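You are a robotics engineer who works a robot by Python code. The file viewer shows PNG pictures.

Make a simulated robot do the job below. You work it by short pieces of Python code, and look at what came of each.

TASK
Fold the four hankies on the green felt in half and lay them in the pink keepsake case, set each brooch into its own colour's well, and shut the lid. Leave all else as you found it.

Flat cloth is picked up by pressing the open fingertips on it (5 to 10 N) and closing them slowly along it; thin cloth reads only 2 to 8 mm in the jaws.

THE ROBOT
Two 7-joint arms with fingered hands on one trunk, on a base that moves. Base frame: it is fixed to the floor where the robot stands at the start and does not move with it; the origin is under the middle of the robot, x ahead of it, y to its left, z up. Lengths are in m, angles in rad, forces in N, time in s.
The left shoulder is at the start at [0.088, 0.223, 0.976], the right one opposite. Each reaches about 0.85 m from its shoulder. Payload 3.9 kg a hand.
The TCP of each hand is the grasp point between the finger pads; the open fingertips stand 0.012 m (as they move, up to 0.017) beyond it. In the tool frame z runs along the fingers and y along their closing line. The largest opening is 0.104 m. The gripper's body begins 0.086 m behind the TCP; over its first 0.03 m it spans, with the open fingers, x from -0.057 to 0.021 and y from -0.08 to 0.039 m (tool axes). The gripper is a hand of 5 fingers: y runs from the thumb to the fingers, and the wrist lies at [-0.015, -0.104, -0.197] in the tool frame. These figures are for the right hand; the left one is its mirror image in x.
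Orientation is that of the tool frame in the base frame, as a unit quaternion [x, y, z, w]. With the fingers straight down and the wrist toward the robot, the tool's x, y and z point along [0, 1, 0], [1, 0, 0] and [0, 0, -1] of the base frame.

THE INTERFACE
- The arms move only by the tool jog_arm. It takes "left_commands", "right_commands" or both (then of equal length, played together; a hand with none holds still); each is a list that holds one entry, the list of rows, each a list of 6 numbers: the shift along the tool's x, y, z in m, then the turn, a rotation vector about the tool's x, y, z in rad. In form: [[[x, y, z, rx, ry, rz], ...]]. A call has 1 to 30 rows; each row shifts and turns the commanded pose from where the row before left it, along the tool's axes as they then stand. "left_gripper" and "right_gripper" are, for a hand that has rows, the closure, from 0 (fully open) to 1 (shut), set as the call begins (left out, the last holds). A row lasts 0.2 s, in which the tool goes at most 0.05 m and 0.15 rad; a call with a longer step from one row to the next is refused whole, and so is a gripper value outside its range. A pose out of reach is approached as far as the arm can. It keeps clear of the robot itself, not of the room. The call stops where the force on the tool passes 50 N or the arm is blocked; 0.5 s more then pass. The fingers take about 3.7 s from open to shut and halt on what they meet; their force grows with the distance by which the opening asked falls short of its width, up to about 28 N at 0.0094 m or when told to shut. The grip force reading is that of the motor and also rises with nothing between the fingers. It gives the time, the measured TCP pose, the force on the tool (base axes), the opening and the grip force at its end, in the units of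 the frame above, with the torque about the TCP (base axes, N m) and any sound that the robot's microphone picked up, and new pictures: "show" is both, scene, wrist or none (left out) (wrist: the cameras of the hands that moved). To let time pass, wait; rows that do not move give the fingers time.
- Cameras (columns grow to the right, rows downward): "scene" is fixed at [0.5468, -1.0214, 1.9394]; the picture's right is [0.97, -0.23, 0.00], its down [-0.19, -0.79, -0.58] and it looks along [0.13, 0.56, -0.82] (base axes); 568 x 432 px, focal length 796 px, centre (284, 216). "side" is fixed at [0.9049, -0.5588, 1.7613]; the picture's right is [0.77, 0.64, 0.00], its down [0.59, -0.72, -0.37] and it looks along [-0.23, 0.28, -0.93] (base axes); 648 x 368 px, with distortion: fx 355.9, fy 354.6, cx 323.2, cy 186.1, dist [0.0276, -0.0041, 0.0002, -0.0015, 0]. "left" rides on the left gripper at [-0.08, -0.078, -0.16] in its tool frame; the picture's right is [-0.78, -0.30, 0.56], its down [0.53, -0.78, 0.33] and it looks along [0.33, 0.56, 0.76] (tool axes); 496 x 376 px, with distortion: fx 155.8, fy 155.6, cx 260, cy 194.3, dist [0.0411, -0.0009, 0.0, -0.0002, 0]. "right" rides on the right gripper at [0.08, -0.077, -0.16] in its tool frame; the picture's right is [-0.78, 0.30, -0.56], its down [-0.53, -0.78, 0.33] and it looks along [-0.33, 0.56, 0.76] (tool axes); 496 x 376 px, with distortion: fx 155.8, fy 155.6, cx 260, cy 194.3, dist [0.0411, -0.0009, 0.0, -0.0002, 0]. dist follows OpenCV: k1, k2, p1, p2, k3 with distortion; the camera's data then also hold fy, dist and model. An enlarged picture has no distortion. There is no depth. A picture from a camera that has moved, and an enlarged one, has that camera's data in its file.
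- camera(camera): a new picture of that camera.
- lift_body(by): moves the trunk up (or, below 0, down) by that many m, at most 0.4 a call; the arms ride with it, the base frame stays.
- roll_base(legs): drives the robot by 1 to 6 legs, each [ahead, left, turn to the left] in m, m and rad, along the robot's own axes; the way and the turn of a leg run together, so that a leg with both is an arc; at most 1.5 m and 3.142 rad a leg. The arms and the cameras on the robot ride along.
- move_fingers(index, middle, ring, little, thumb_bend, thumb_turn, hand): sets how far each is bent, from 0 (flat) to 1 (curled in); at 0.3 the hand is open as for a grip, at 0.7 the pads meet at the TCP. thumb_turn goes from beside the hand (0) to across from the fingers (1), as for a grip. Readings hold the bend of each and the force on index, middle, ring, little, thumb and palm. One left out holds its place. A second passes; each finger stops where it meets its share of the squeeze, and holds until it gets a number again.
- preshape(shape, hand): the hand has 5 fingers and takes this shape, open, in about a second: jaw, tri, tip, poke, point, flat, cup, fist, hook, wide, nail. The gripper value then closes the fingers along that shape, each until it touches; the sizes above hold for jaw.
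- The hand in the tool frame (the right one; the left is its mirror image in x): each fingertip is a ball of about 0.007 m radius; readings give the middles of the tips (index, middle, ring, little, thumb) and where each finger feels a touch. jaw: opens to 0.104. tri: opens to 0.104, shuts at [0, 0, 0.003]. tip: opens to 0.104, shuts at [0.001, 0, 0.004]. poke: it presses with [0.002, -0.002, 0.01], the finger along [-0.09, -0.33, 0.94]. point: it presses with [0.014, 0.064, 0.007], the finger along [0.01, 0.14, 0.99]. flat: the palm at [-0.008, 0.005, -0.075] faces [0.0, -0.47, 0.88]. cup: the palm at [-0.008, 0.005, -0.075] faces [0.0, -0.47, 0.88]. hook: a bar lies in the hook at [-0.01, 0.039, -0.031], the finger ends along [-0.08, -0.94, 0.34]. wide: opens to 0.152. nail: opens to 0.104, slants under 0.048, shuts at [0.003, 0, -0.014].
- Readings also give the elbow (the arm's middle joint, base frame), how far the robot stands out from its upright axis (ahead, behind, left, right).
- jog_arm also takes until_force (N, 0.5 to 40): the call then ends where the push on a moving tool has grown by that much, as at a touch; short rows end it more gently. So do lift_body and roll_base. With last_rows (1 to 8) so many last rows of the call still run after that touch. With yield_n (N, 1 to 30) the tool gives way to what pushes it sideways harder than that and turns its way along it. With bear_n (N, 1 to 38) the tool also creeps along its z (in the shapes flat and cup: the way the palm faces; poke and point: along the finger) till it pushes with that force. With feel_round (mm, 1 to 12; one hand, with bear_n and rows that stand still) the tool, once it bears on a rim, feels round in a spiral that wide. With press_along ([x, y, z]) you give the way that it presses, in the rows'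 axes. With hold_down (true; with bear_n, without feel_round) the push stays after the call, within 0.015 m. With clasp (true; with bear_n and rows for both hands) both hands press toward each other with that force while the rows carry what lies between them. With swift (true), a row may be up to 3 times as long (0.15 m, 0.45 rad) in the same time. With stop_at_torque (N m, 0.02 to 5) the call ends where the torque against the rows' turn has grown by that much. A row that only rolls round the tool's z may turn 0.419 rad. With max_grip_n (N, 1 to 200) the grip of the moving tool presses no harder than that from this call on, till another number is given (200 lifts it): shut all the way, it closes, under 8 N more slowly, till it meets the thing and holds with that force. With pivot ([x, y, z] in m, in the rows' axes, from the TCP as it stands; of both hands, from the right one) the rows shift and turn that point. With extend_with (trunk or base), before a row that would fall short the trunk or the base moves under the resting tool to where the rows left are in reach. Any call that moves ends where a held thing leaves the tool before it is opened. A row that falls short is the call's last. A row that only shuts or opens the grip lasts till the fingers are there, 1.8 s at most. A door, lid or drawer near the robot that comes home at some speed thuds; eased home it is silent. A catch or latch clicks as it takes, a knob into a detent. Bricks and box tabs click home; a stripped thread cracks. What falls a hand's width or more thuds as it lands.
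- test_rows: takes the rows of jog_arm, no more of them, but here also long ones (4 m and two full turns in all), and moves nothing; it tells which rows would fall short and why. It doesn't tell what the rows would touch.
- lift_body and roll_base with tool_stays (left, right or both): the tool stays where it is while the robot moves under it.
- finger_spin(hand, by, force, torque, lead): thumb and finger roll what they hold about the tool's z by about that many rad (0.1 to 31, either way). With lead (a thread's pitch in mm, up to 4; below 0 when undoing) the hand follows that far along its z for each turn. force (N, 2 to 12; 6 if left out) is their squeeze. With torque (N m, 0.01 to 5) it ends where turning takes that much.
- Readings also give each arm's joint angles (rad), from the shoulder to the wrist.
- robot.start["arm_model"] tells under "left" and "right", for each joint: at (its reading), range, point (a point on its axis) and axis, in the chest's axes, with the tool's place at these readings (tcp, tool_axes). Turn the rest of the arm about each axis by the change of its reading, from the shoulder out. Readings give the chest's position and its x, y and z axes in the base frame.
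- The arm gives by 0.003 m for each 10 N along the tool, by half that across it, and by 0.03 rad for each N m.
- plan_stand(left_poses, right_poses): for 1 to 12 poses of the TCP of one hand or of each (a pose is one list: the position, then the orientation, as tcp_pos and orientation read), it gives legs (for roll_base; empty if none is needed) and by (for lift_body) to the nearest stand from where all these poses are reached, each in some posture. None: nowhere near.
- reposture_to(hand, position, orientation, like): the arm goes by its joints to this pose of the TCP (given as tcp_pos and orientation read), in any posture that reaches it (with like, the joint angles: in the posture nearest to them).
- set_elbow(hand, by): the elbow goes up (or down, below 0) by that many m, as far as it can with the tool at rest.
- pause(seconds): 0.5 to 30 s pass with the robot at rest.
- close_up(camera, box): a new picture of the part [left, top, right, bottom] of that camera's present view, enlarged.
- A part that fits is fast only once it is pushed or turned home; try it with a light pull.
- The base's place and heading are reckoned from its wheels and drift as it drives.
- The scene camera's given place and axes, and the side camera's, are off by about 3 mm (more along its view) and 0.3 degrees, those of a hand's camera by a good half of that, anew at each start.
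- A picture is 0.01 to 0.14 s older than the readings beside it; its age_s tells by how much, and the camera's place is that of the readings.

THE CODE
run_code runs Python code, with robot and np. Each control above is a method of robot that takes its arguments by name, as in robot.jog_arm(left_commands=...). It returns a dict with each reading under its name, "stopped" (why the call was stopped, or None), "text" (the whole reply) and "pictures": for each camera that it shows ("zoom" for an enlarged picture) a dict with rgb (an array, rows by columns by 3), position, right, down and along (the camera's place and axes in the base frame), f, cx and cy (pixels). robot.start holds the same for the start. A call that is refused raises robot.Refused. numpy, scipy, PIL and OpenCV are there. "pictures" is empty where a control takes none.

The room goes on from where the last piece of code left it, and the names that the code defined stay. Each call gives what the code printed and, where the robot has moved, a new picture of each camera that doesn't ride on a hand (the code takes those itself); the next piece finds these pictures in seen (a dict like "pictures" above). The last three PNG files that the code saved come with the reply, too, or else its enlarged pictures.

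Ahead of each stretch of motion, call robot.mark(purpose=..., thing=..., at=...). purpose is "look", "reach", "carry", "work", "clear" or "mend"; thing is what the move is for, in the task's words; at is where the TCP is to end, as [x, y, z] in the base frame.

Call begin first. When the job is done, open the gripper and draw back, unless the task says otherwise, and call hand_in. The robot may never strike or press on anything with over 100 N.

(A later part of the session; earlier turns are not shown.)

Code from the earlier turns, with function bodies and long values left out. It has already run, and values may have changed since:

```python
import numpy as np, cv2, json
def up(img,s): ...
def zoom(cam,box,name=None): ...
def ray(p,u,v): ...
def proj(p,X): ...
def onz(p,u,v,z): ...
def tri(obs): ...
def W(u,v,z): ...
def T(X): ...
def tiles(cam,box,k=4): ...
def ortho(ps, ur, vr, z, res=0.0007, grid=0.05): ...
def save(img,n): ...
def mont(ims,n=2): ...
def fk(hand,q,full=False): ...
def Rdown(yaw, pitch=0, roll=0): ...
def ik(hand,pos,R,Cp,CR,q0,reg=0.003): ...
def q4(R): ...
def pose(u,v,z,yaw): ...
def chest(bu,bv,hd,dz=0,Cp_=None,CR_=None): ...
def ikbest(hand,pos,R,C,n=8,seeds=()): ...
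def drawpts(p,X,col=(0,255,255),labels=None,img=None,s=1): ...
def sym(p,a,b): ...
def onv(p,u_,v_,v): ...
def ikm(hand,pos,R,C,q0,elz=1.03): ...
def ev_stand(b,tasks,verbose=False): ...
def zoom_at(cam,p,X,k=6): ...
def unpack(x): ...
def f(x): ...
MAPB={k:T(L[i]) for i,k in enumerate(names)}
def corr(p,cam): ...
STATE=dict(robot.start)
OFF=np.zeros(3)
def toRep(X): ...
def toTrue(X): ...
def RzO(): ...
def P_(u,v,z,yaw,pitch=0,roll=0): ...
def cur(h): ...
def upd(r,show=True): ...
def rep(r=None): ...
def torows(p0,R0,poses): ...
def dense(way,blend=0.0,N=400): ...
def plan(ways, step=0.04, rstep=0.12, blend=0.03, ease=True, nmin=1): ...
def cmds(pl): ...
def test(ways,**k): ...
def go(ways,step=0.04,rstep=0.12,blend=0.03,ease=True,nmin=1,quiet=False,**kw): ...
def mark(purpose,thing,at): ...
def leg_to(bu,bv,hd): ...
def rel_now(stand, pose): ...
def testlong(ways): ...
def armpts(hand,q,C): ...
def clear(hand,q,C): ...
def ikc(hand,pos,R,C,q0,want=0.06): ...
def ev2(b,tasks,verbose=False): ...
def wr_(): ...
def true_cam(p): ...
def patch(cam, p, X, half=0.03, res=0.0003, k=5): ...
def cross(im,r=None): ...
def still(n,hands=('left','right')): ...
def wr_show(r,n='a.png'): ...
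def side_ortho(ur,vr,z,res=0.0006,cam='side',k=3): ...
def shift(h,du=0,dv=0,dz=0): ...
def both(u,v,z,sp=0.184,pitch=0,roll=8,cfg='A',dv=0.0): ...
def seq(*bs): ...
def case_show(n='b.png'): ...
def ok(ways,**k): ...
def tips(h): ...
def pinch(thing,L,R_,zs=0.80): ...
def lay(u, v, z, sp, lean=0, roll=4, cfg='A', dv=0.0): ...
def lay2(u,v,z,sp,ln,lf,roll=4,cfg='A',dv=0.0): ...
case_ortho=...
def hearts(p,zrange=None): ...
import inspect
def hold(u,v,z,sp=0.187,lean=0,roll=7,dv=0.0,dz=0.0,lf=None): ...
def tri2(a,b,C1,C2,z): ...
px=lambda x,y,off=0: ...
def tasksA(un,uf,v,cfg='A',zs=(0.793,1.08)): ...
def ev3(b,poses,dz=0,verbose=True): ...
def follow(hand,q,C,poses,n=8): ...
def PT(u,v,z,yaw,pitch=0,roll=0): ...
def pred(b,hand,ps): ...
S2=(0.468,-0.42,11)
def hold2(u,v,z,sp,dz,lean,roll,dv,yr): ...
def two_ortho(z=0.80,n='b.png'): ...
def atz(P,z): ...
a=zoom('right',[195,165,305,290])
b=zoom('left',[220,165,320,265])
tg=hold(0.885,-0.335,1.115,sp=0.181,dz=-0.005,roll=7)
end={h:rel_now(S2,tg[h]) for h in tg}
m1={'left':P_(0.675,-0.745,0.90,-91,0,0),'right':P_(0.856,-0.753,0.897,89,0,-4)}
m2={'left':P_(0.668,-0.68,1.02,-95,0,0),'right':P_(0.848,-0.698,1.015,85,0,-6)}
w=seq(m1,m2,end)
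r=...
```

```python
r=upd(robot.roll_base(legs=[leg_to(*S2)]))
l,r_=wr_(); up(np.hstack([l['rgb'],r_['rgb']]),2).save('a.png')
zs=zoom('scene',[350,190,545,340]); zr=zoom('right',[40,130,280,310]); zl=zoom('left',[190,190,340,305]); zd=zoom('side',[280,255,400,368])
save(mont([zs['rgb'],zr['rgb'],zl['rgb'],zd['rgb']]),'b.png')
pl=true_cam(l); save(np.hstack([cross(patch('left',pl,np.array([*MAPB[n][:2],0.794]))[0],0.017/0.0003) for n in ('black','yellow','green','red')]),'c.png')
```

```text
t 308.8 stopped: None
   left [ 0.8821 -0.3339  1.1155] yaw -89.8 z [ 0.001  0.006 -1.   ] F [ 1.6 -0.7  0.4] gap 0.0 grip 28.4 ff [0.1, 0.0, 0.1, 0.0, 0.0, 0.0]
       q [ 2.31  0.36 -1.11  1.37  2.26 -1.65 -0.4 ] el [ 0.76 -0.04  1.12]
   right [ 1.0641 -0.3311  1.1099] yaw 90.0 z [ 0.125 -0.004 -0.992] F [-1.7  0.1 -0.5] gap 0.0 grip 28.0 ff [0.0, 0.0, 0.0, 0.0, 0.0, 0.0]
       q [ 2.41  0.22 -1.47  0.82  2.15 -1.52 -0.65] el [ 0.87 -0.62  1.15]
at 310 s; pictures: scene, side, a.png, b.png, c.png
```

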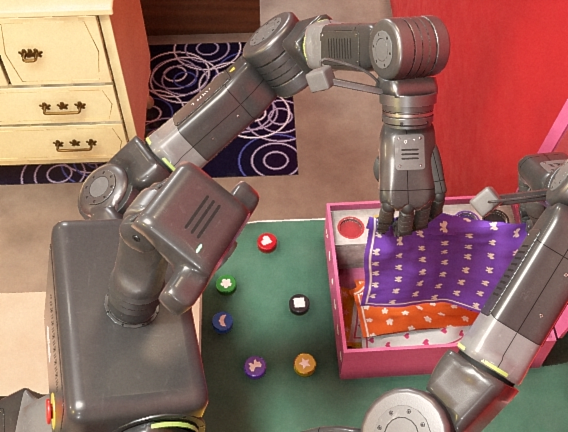

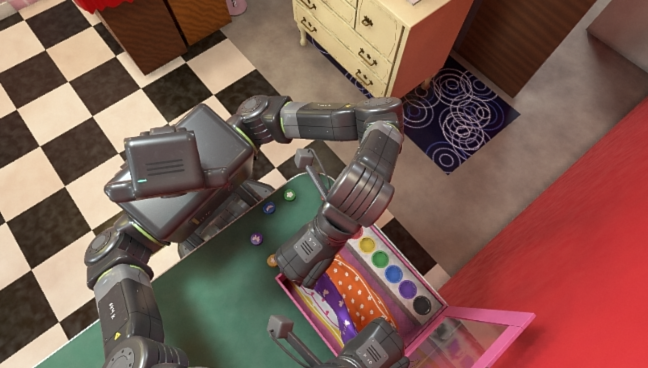

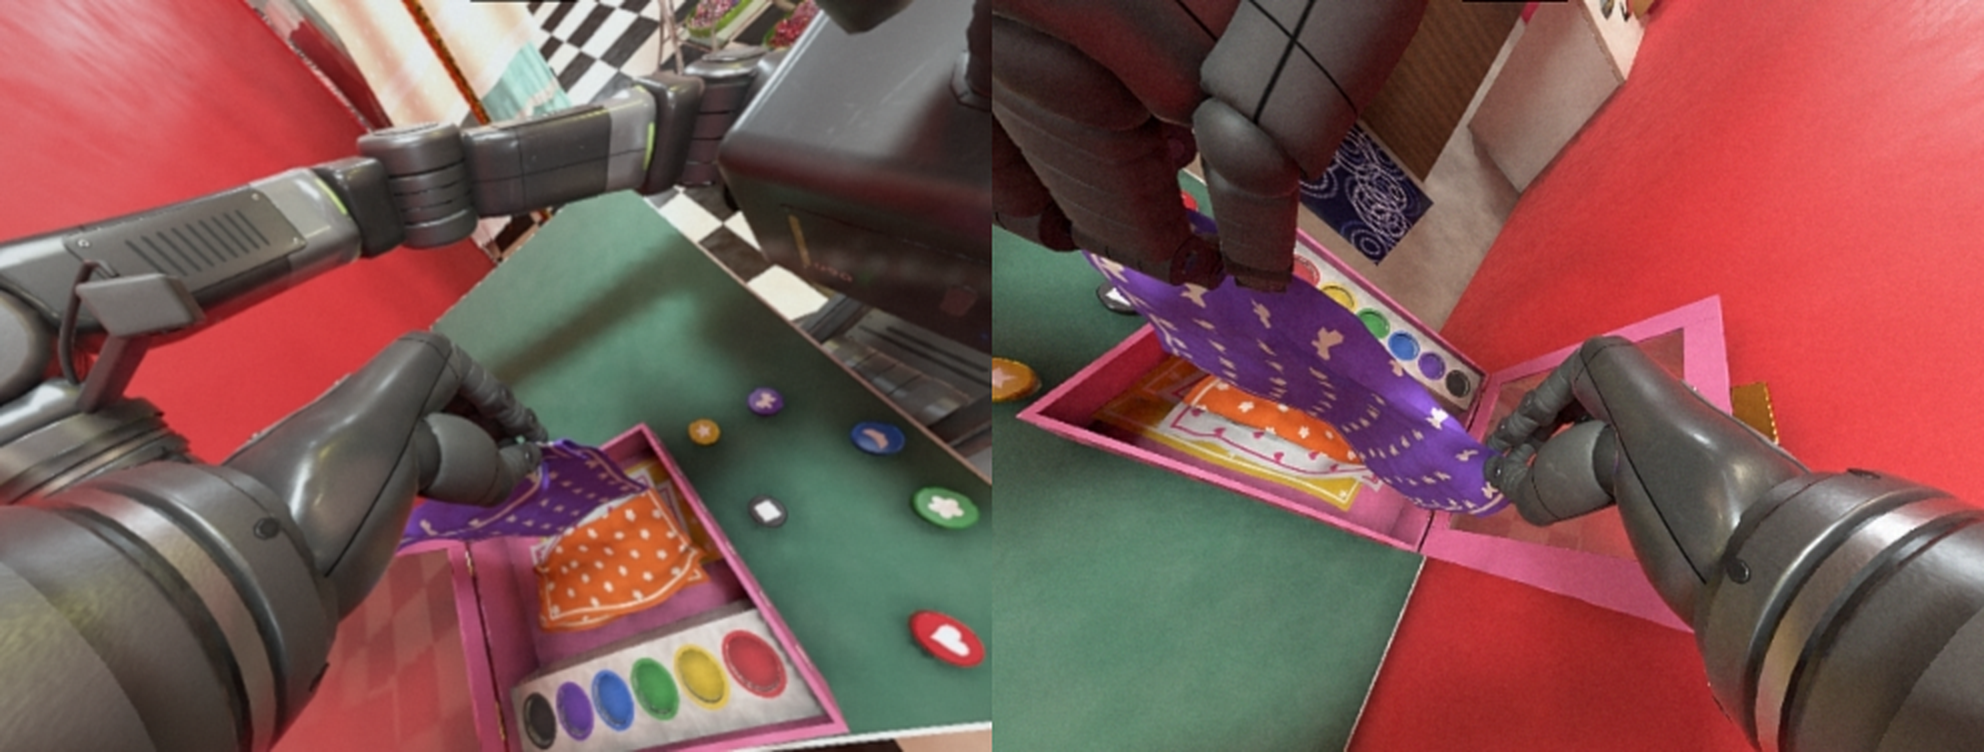

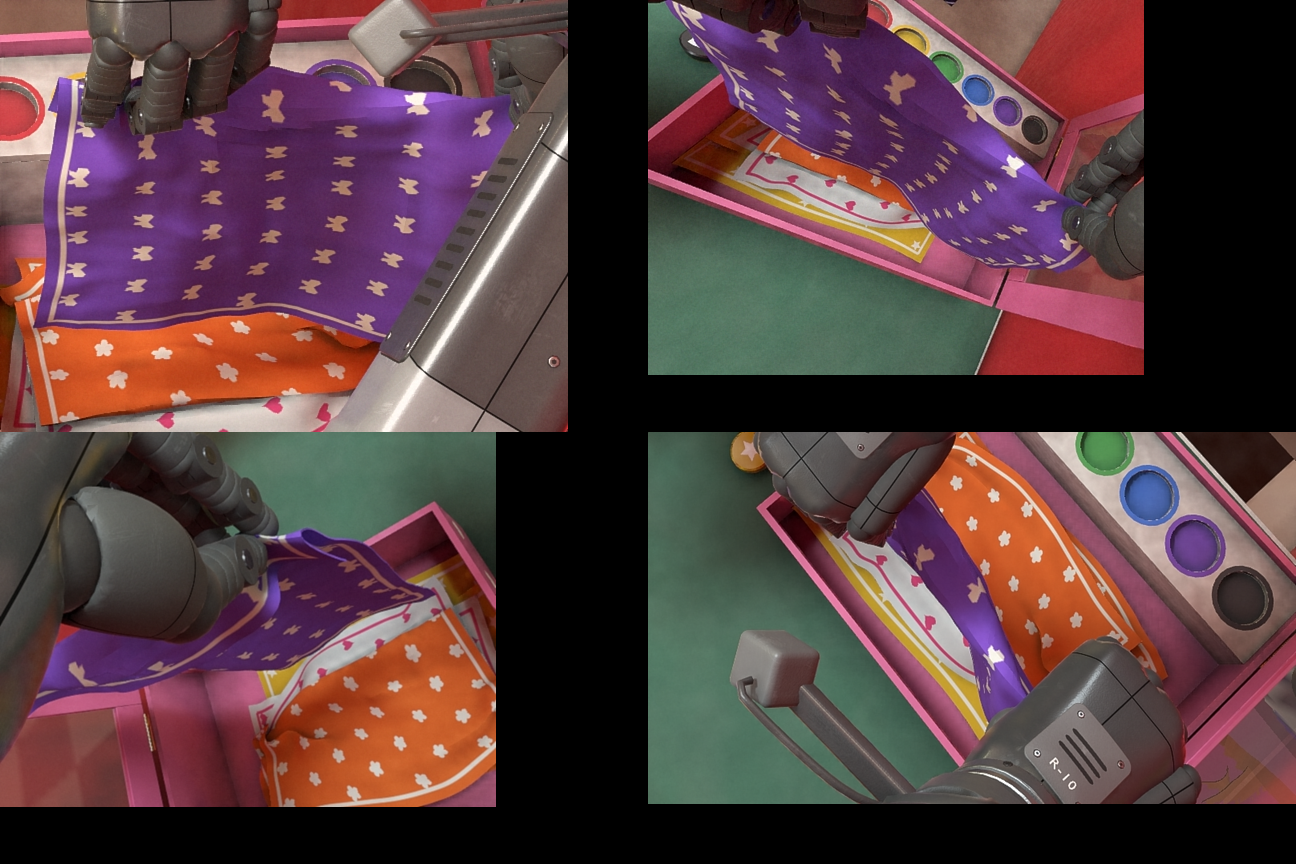

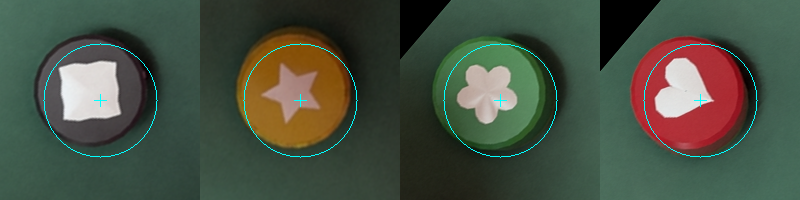

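```python
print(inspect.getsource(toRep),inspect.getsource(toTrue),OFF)
OFF[:2]+=W(-0.0025,0.0025,0)[:2]
save(np.hstack([cross(patch('left',true_cam(l),np.array([*MAPB[n][:2],0.794]))[0],0.017/0.0003) for n in ('black','yellow','green','red')]),'c.png')
s_,h_,l_,d_=corr(zs,'scene'),true_cam(zr),true_cam(zl),corr(zd,'side')
X,e=tri([(s_,36,329),(h_,83,104),(l_,436,164)]); print('near bottom',T(X),e)
for nm,obs in [('b247',[(s_,247,301),(l_,291,198)]),('b367',[(s_,367,321),(h_,277,220)]),('top bf',[(s_,416,103),(h_,367,166),(d_,994-648,655-432)]),('top bf2',[(s_,273,106),(h_,251,86),(d_,923-648,553-432)])]:
    X,e=tri(obs); print(nm,T(X),e)
for z in (0.89,0.905,0.92): print(z,T(onz(h_,988-648,268,z)),T(onz(h_,945-648,248,z)),T(onz(h_,897-648,182,z)))
print(T(toTrue(cur('left')[0])),T(toTrue(cur('right')[0])))
```

```text
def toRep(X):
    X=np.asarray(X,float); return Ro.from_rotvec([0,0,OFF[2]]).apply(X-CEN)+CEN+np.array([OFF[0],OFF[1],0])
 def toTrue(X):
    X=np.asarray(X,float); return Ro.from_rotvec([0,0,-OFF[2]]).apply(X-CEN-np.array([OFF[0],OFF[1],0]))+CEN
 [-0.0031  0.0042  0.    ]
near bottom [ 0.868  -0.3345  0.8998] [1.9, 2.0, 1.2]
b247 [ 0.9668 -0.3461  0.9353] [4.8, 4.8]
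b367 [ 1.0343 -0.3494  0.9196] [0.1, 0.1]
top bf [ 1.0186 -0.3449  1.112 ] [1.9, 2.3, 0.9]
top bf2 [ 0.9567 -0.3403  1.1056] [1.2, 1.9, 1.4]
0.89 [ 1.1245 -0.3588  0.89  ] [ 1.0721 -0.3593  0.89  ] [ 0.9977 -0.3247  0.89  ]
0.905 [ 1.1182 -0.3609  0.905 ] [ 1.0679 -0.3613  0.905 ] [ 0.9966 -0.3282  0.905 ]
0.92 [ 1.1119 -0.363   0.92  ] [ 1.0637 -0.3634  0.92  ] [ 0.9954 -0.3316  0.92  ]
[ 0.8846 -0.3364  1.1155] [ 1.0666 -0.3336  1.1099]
at 310 s; pictures: c.png
```

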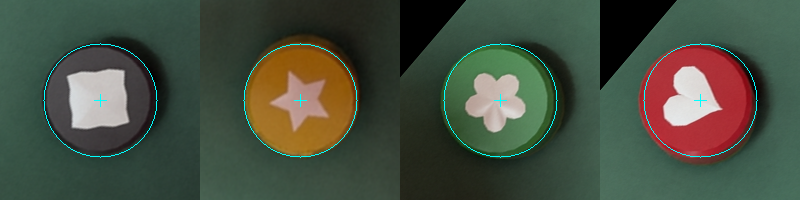

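```python
w=seq(hold2(0.884,-0.27,1.07,0.180,-0.007,-3,7,0.012,95),
      hold2(0.884,-0.229,1.04,0.179,-0.008,-4,7,0.019,98),
      hold2(0.884,-0.228,1.017,0.179,-0.008,-4,7,0.019,98),
      hold2(0.884,-0.246,0.992,0.180,-0.008,-3,7,0.015,97),
      hold2(0.884,-0.30,0.948,0.180,-0.007,0,6,0.009,95),
      hold2(0.884,-0.352,0.906,0.181,-0.005,3,5,0.004,92),
      hold2(0.884,-0.365,0.886,0.181,-0.003,5,5,0.003,91))
print({h:len(v) for h,v in plan(w,step=0.013,blend=0.01).items()})
if ok(w,step=0.013,blend=0.01):
    mark('work','purple hanky',toTrue(w['right'][-1][0]))
    r=go(w,step=0.013,blend=0.01,show='wrist'); wr_show(r); case_ortho(0.805)
    save(ortho([true_cam(x) for x in tiles('left',[130,190,370,376],3)],(0.82,1.16),(-0.42,-0.18),0.805,0.0004),'b.png')
```

```text
{'left': 30, 'right': 30}
t 316.4 stopped: None
   left joints allow a turn about the tool's z of: [2.618, -3.84] | right joints allow a turn about the tool's z of: [1.92, -1.222]
   left [ 0.8849 -0.3657  0.8858] yaw -90.2 z [ 0.    -0.09  -0.996] F [ 0.9 -0.3  0. ] gap 0.0 grip 28.2 ff [0.0, 0.1, 0.1, 0.0, 0.0, 0.0]
       q [ 1.84  0.53 -1.25  1.9   1.95 -1.19 -0.4 ] el [0.77 0.01 0.98]
   right [ 1.0658 -0.3619  0.8821] yaw 91.1 z [ 0.083 -0.088 -0.993] F [-0.8  0.3 -0.3] gap 0.0 grip 27.8 ff [0.0, 0.1, 0.1, 0.0, 0.1, 0.0]
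       q [ 2.11  0.49 -1.62  1.39  1.99 -1.16 -0.56] el [ 0.91 -0.71  1.05]
at 317 s; pictures: scene, side, a.png, c.png, b.png
```

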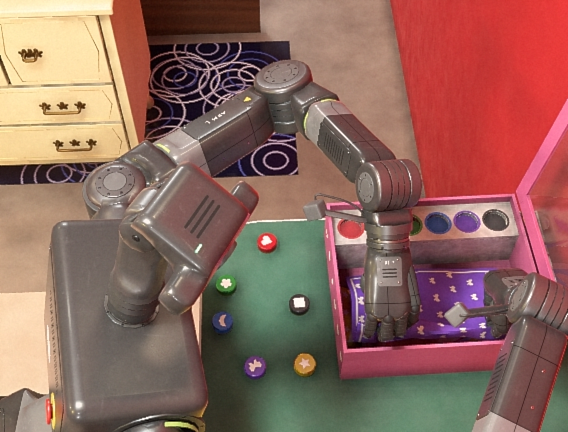

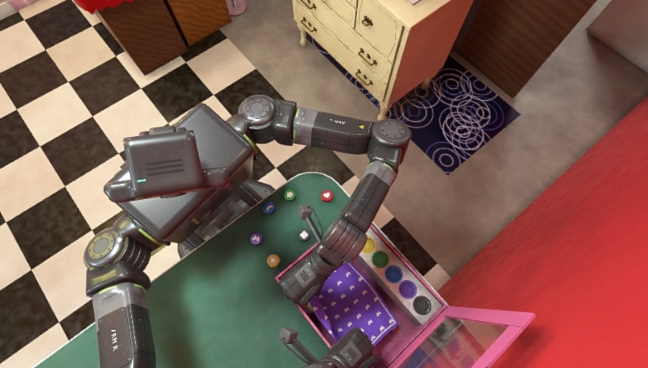

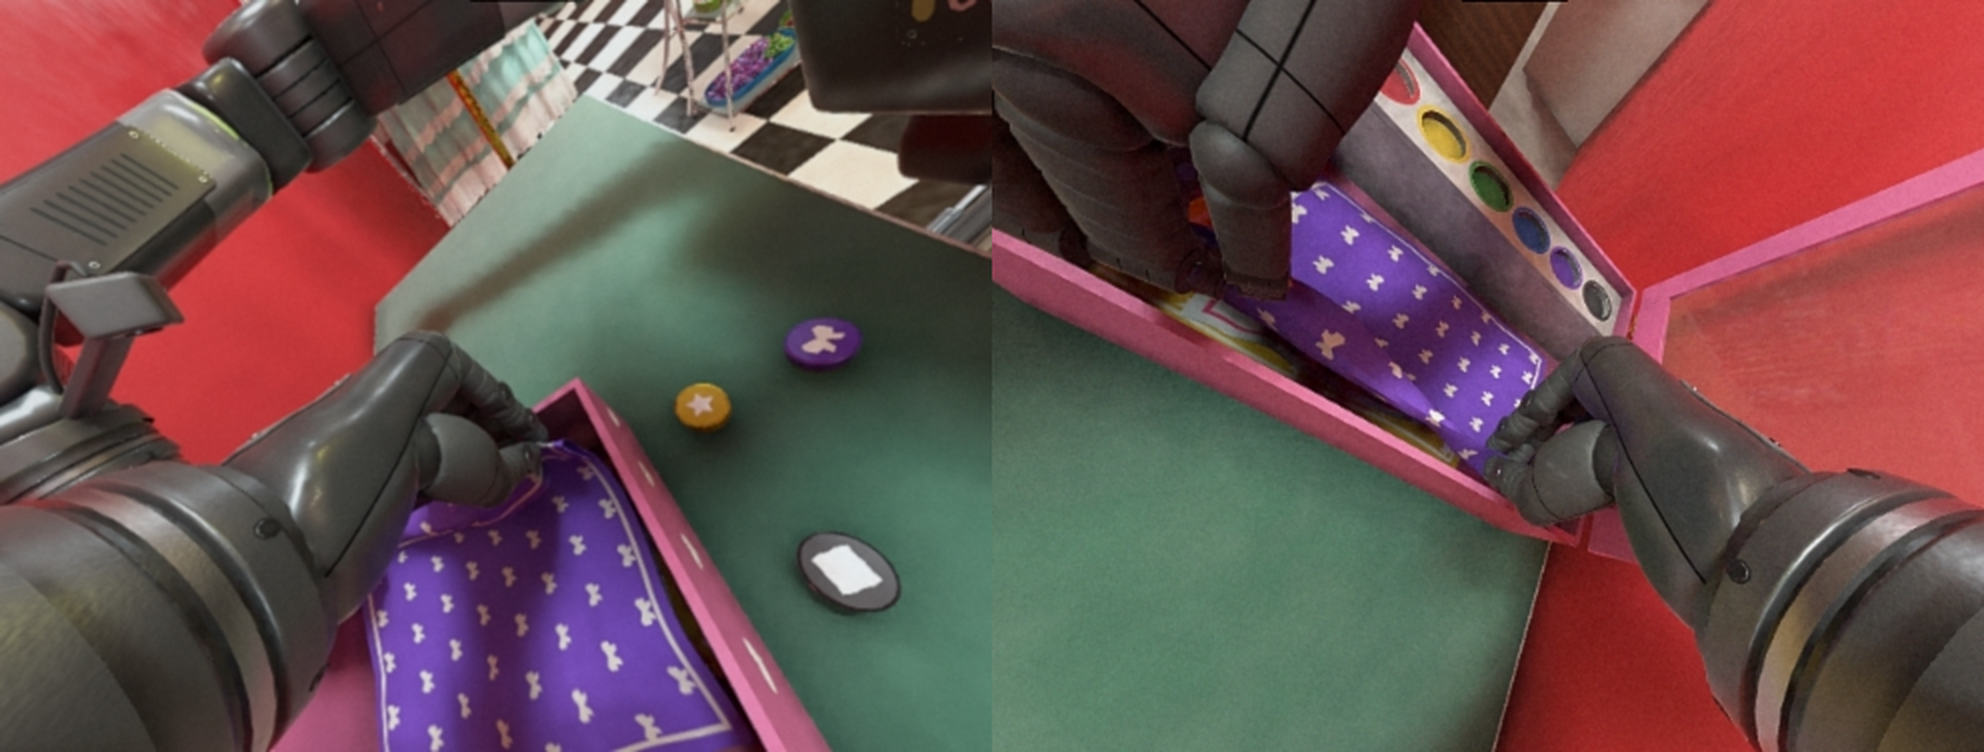

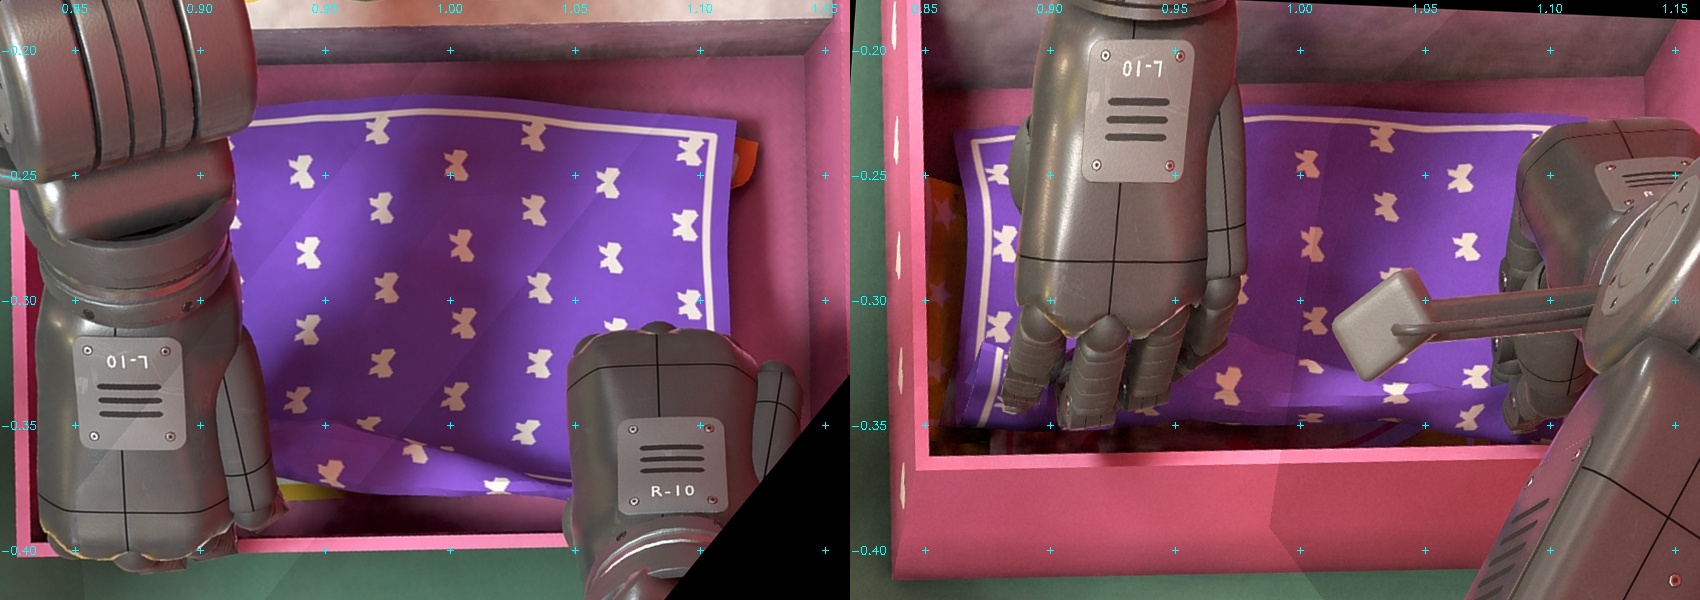

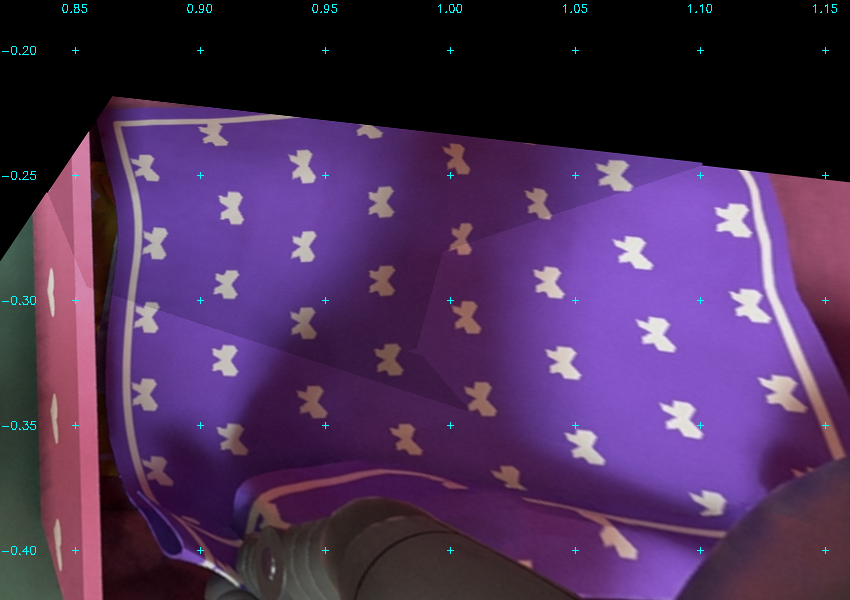

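```python
w=seq(hold2(0.884,-0.358,0.877,0.181,0.0,3,5,0.002,91),
      hold2(0.884,-0.32,0.874,0.181,0.002,-4,5,0.0,91),
      hold2(0.884,-0.28,0.870,0.181,0.003,-12,5,0.002,91),
      hold2(0.884,-0.252,0.862,0.181,0.004,-18,5,0.004,91))
if ok(w,step=0.01,blend=0.008):
    mark('work','purple hanky',toTrue(w['right'][-1][0]))
    r=go(w,step=0.01,blend=0.008,show='wrist'); wr_show(r); case_ortho(0.805)
    zl=zoom('left',[170,190,340,320]); save(np.array(up(zl['rgb'],2)),'b.png')
```

```text
t 319.7 stopped: None
   left joints allow a turn about the tool's z of: [2.618, -3.665] | right joints allow a turn about the tool's z of: [0.349, -1.222]
   left [ 0.8832 -0.2507  0.8619] yaw -89.9 z [ 0.002  0.312 -0.95 ] F [ 1.9 -0.8  0.7] gap 0.0 grip 27.6 ff [0.1, 0.1, 0.1, 0.0, 0.1, 0.0]
       q [ 1.97  0.64 -1.37  1.91  1.9  -1.5  -0.46] el [0.74 0.04 1.01]
   right [ 1.0647 -0.2481  0.8664] yaw 90.9 z [ 0.087  0.313 -0.946] F [-1.4  0.2 -0.1] gap 0.0 grip 28.2 ff [0.0, 0.0, 0.1, 0.1, 0.0, 0.1]
       q [ 1.9   0.41 -1.5   1.38  2.   -0.77 -0.6 ] el [ 0.92 -0.68  0.99]
at 320 s; pictures: scene, side, a.png, c.png, b.png
```

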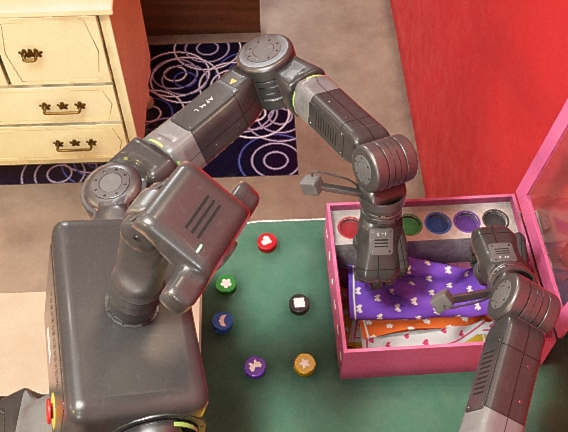

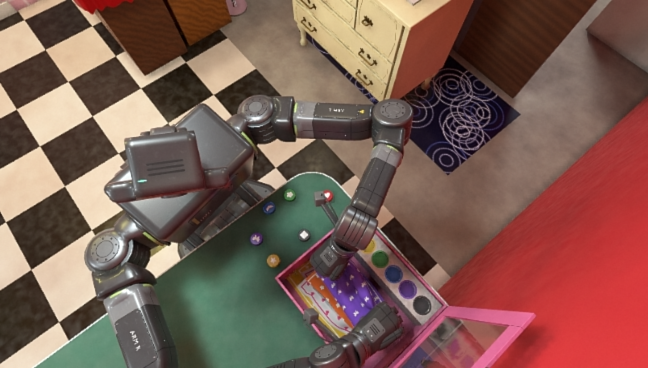

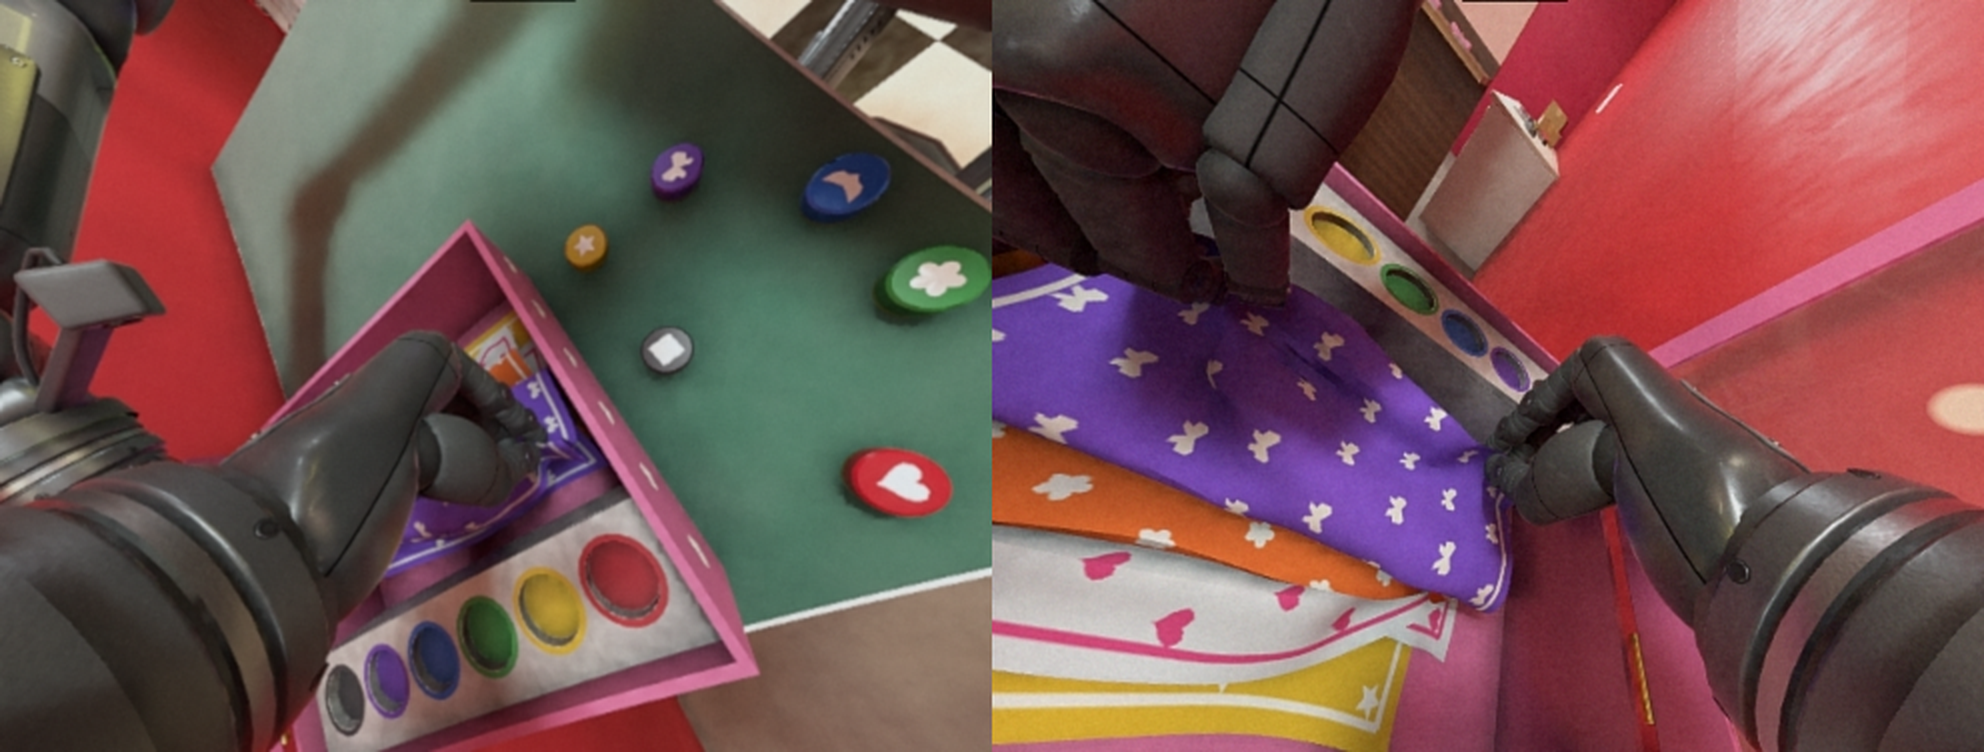

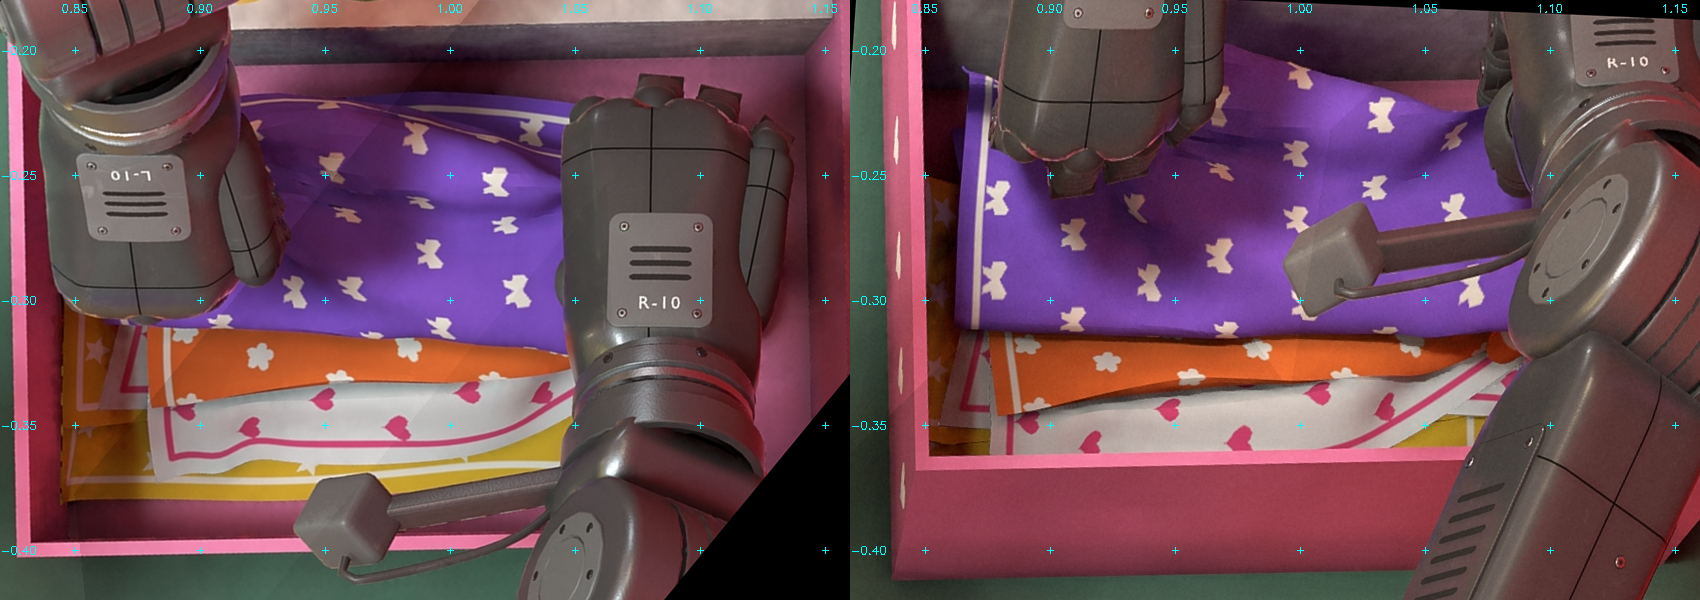

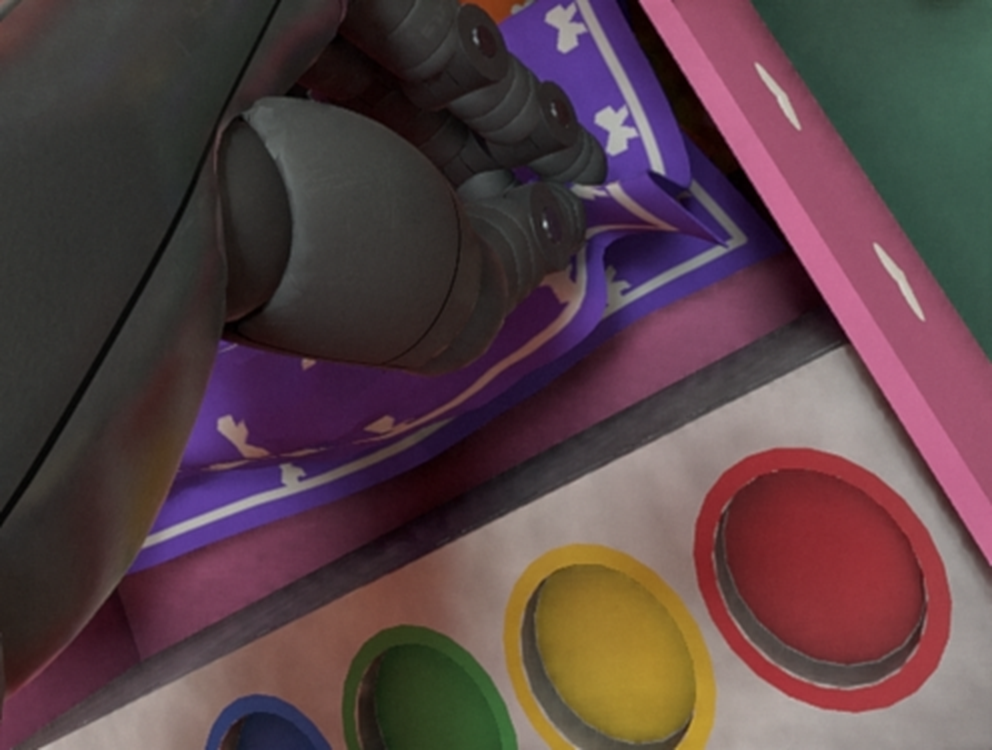

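```python
w=seq(hold2(0.884,-0.249,0.853,0.180,0.005,-18,5,0.012,92),
      hold2(0.884,-0.249,0.838,0.180,0.003,-16,5,0.011,92),
      hold2(0.884,-0.260,0.826,0.180,0.002,-11,4,0.007,91),
      hold2(0.884,-0.268,0.819,0.181,0.002,-6,4,0.003,90))
if ok(w,step=0.007,blend=0.005):
    r=go(w,step=0.007,blend=0.005,show='wrist'); wr_show(r); case_ortho(0.808)
```

```text
t 322.9 stopped: None
   left joints allow a turn about the tool's z of: [2.618, -3.84] | right joints allow a turn about the tool's z of: [1.92, -1.047]
   left [ 0.8835 -0.268   0.8195] yaw -89.7 z [-0.006  0.102 -0.995] F [ 1.9 -0.3  0.7] gap 0.0 grip 27.3 ff [0.0, 0.0, 0.0, 0.1, 0.0, 0.1]
       q [ 1.79  0.72 -1.34  1.95  1.88 -1.3  -0.55] el [0.73 0.06 0.97]
   right [ 1.0647 -0.2649  0.8215] yaw 90.1 z [ 0.067  0.098 -0.993] F [-1.5  0.3 -0.2] gap 0.0 grip 28.2 ff [0.0, 0.0, 0.0, 0.0, 0.0, 0.0]
       q [ 1.94  0.35 -1.61  1.31  1.95 -0.88 -0.54] el [ 0.92 -0.66  1.01]
at 323 s; pictures: scene, side, a.png, c.png
```

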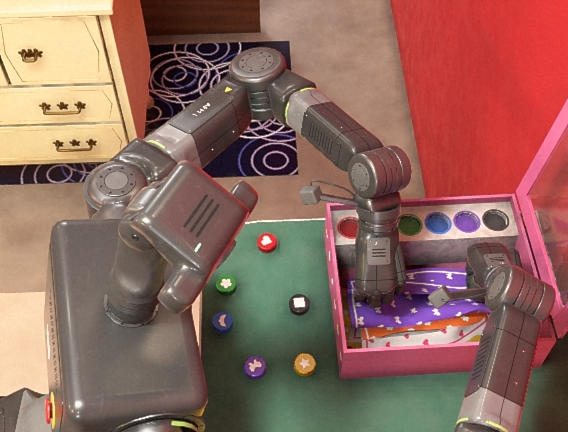

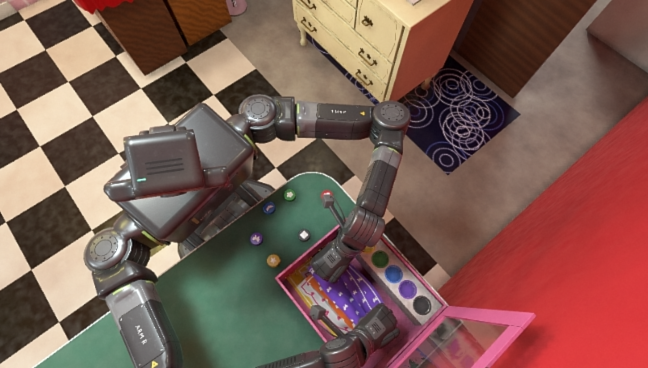

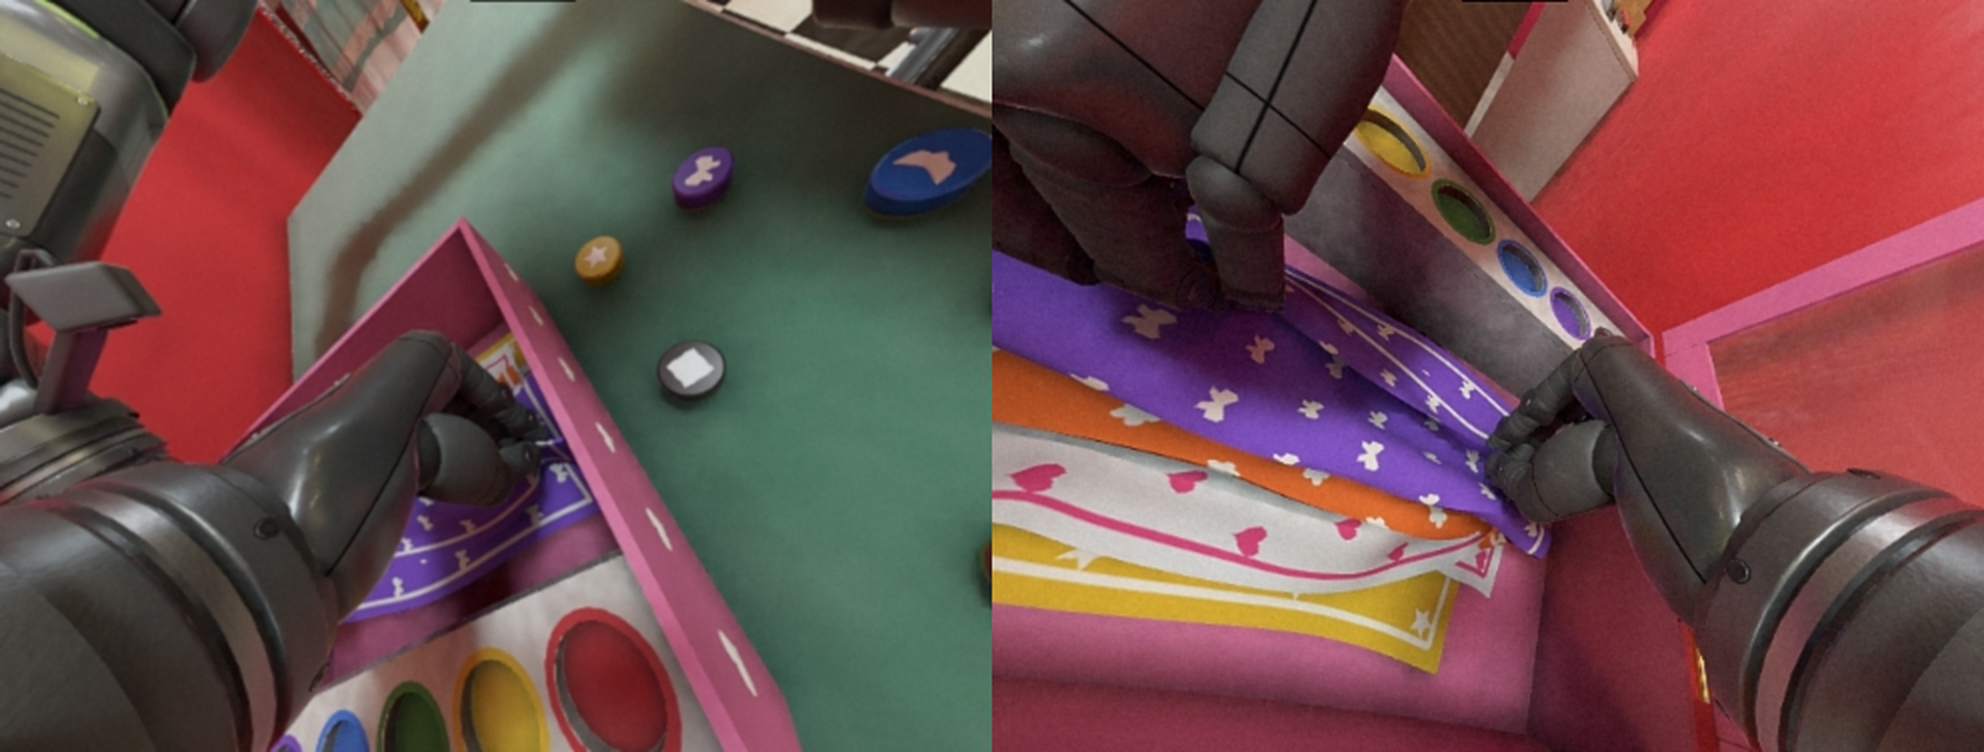

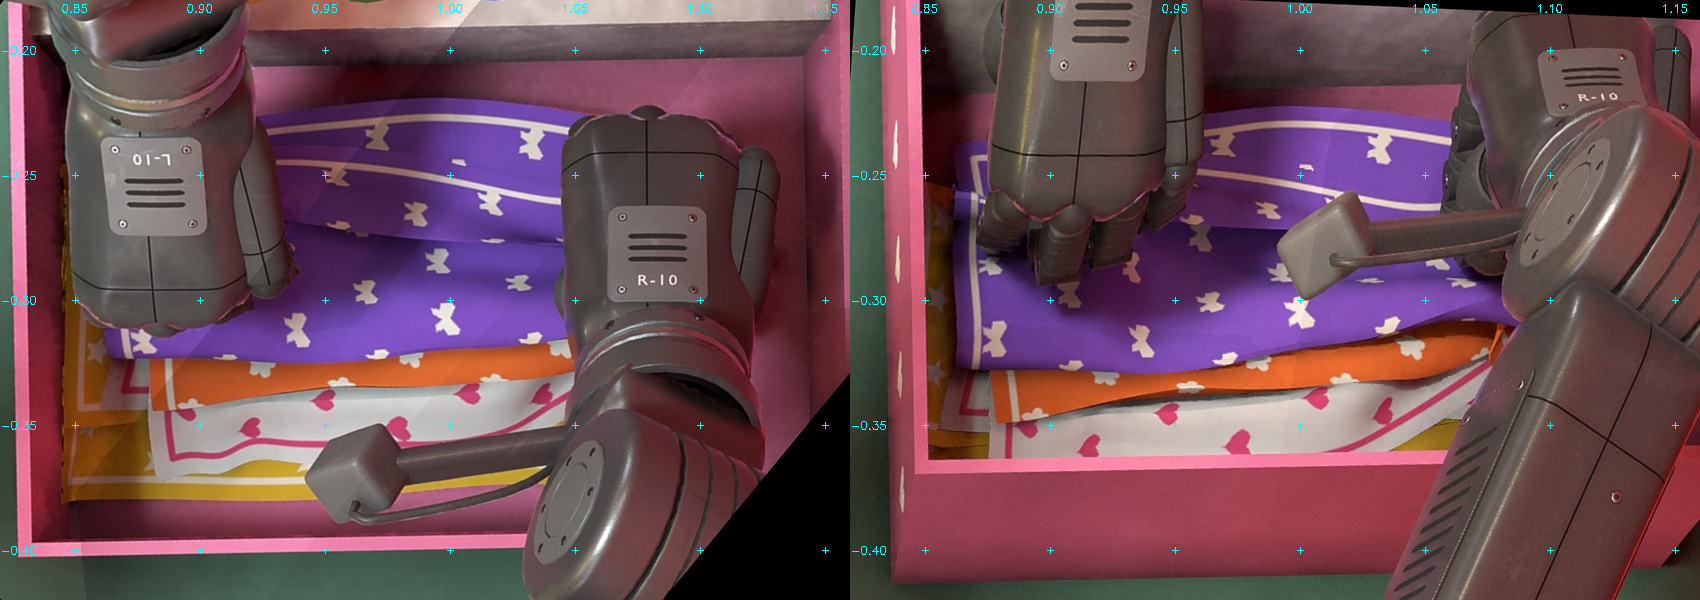

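```python
w={'left':[P_(0.884,-0.268,0.812,-90,2,0)],'right':[P_(1.064,-0.268,0.815,90,-2,-3)]}
go(w,step=0.003,rstep=0.03)
print(tips('left'),tips('right'))
```

```text
t 324.0 stopped: None
   left joints allow a turn about the tool's z of: [2.618, -3.142] | right joints allow a turn about the tool's z of: [1.92, -0.873]
   left [ 0.8838 -0.2681  0.8125] yaw -90.1 z [ 0.001  0.036 -0.999] F [ 1.8 -0.4  2.1] gap 0.0 grip 27.6 ff [0.0, 0.0, 0.0, 0.0, 0.0, 0.1]
       q [ 1.74  0.75 -1.32  1.95  1.9  -1.26 -0.6 ] el [0.72 0.06 0.96]
   right [ 1.0645 -0.267   0.8154] yaw 89.9 z [ 0.053  0.037 -0.998] F [-1.7  0.3  0.7] gap 0.0 grip 27.8 ff [0.0, 0.0, 0.1, 0.0, 0.0, 0.0]
       q [ 1.95  0.32 -1.63  1.27  1.95 -0.93 -0.53] el [ 0.92 -0.65  1.01]
[[ 0.8758 -0.272   0.8069]
 [ 0.8945 -0.2693  0.808 ]
 [ 0.9102 -0.2684  0.8124]
 [ 0.9275 -0.2708  0.8241]
 [ 0.8843 -0.2638  0.8118]] [[ 1.0587 -0.266   0.811 ]
 [ 1.0753 -0.2682  0.8128]
 [ 1.0924 -0.2676  0.8162]
 [ 1.1067 -0.2651  0.8301]
 [ 1.0638 -0.2777  0.8134]]
at 324 s; pictures: scene, side
```

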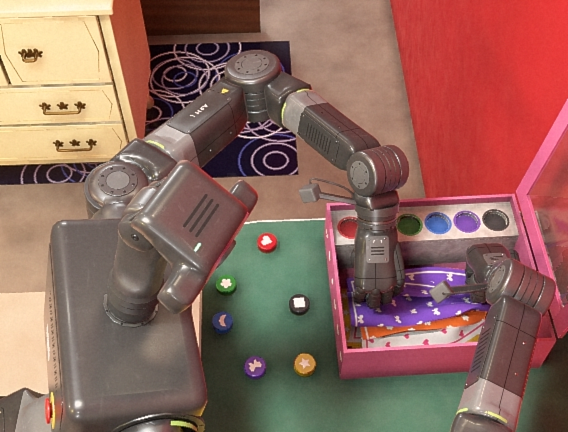

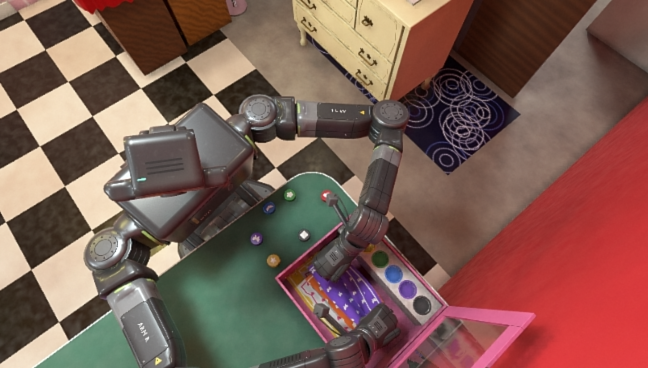

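```python
mark('clear','purple hanky',toTrue(cur('right')[0])+[0,0,0.14])
w={'left':[shift('left',0,-0.002,0.001)],'right':[shift('right',0,-0.002,0.0)]}
go(w,nmin=7,ease=False,left_gripper=0.66,right_gripper=0.66)
w={h:[shift(h,0,0,0.03),shift(h,0,-0.02,0.14)] for h in ('left','right')}
r=go(w,step=0.025,show='wrist'); case_ortho(0.808); two_ortho(0.808)
```

```text
t 327.0 stopped: None
   left joints allow a turn about the tool's z of: [2.618, -3.84] | right joints allow a turn about the tool's z of: [1.92, -0.873]
   left [ 0.8843 -0.2701  0.8132] yaw -90.1 z [-0.001  0.036 -0.999] F [ 0.8 -0.4  0.8] gap 0.0368 grip 0.1 ff [0.1, 0.1, 0.1, 0.0, 0.0, 0.0]
       q [ 1.74  0.75 -1.32  1.95  1.9  -1.26 -0.6 ] el [0.72 0.06 0.96]
   right [ 1.0641 -0.2697  0.8149] yaw 89.9 z [ 0.053  0.037 -0.998] F [0.  0.  0.1] gap 0.0354 grip 0.1 ff [0.1, 0.0, 0.1, 0.0, 0.0, 0.1]
       q [ 1.95  0.32 -1.63  1.28  1.95 -0.93 -0.53] el [ 0.92 -0.65  1.01]
t 328.8 stopped: None
   left joints allow a turn about the tool's z of: [2.269, -4.014] | right joints allow a turn about the tool's z of: [1.92, -0.698]
   left [ 0.8839 -0.291   0.9538] yaw -90.1 z [-0.001  0.036 -0.999] F [ 0.5 -0.2  0.5] gap 0.037 grip 0.1 ff [0.0, 0.0, 0.1, 0.0, 0.1, 0.0]
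       q [ 2.01  0.62 -1.19  1.8   2.11 -1.45 -0.46] el [0.75 0.04 1.03]
   right [ 1.0638 -0.2906  0.9553] yaw 89.9 z [ 0.053  0.037 -0.998] F [-0.1  0.1 -0.2] gap 0.0354 grip 0.0 ff [0.0, 0.0, 0.0, 0.1, 0.1, 0.0]
       q [ 2.15  0.32 -1.52  1.18  2.07 -1.19 -0.52] el [ 0.91 -0.65  1.07]
at 329 s; pictures: scene, side, c.png, b.png
```

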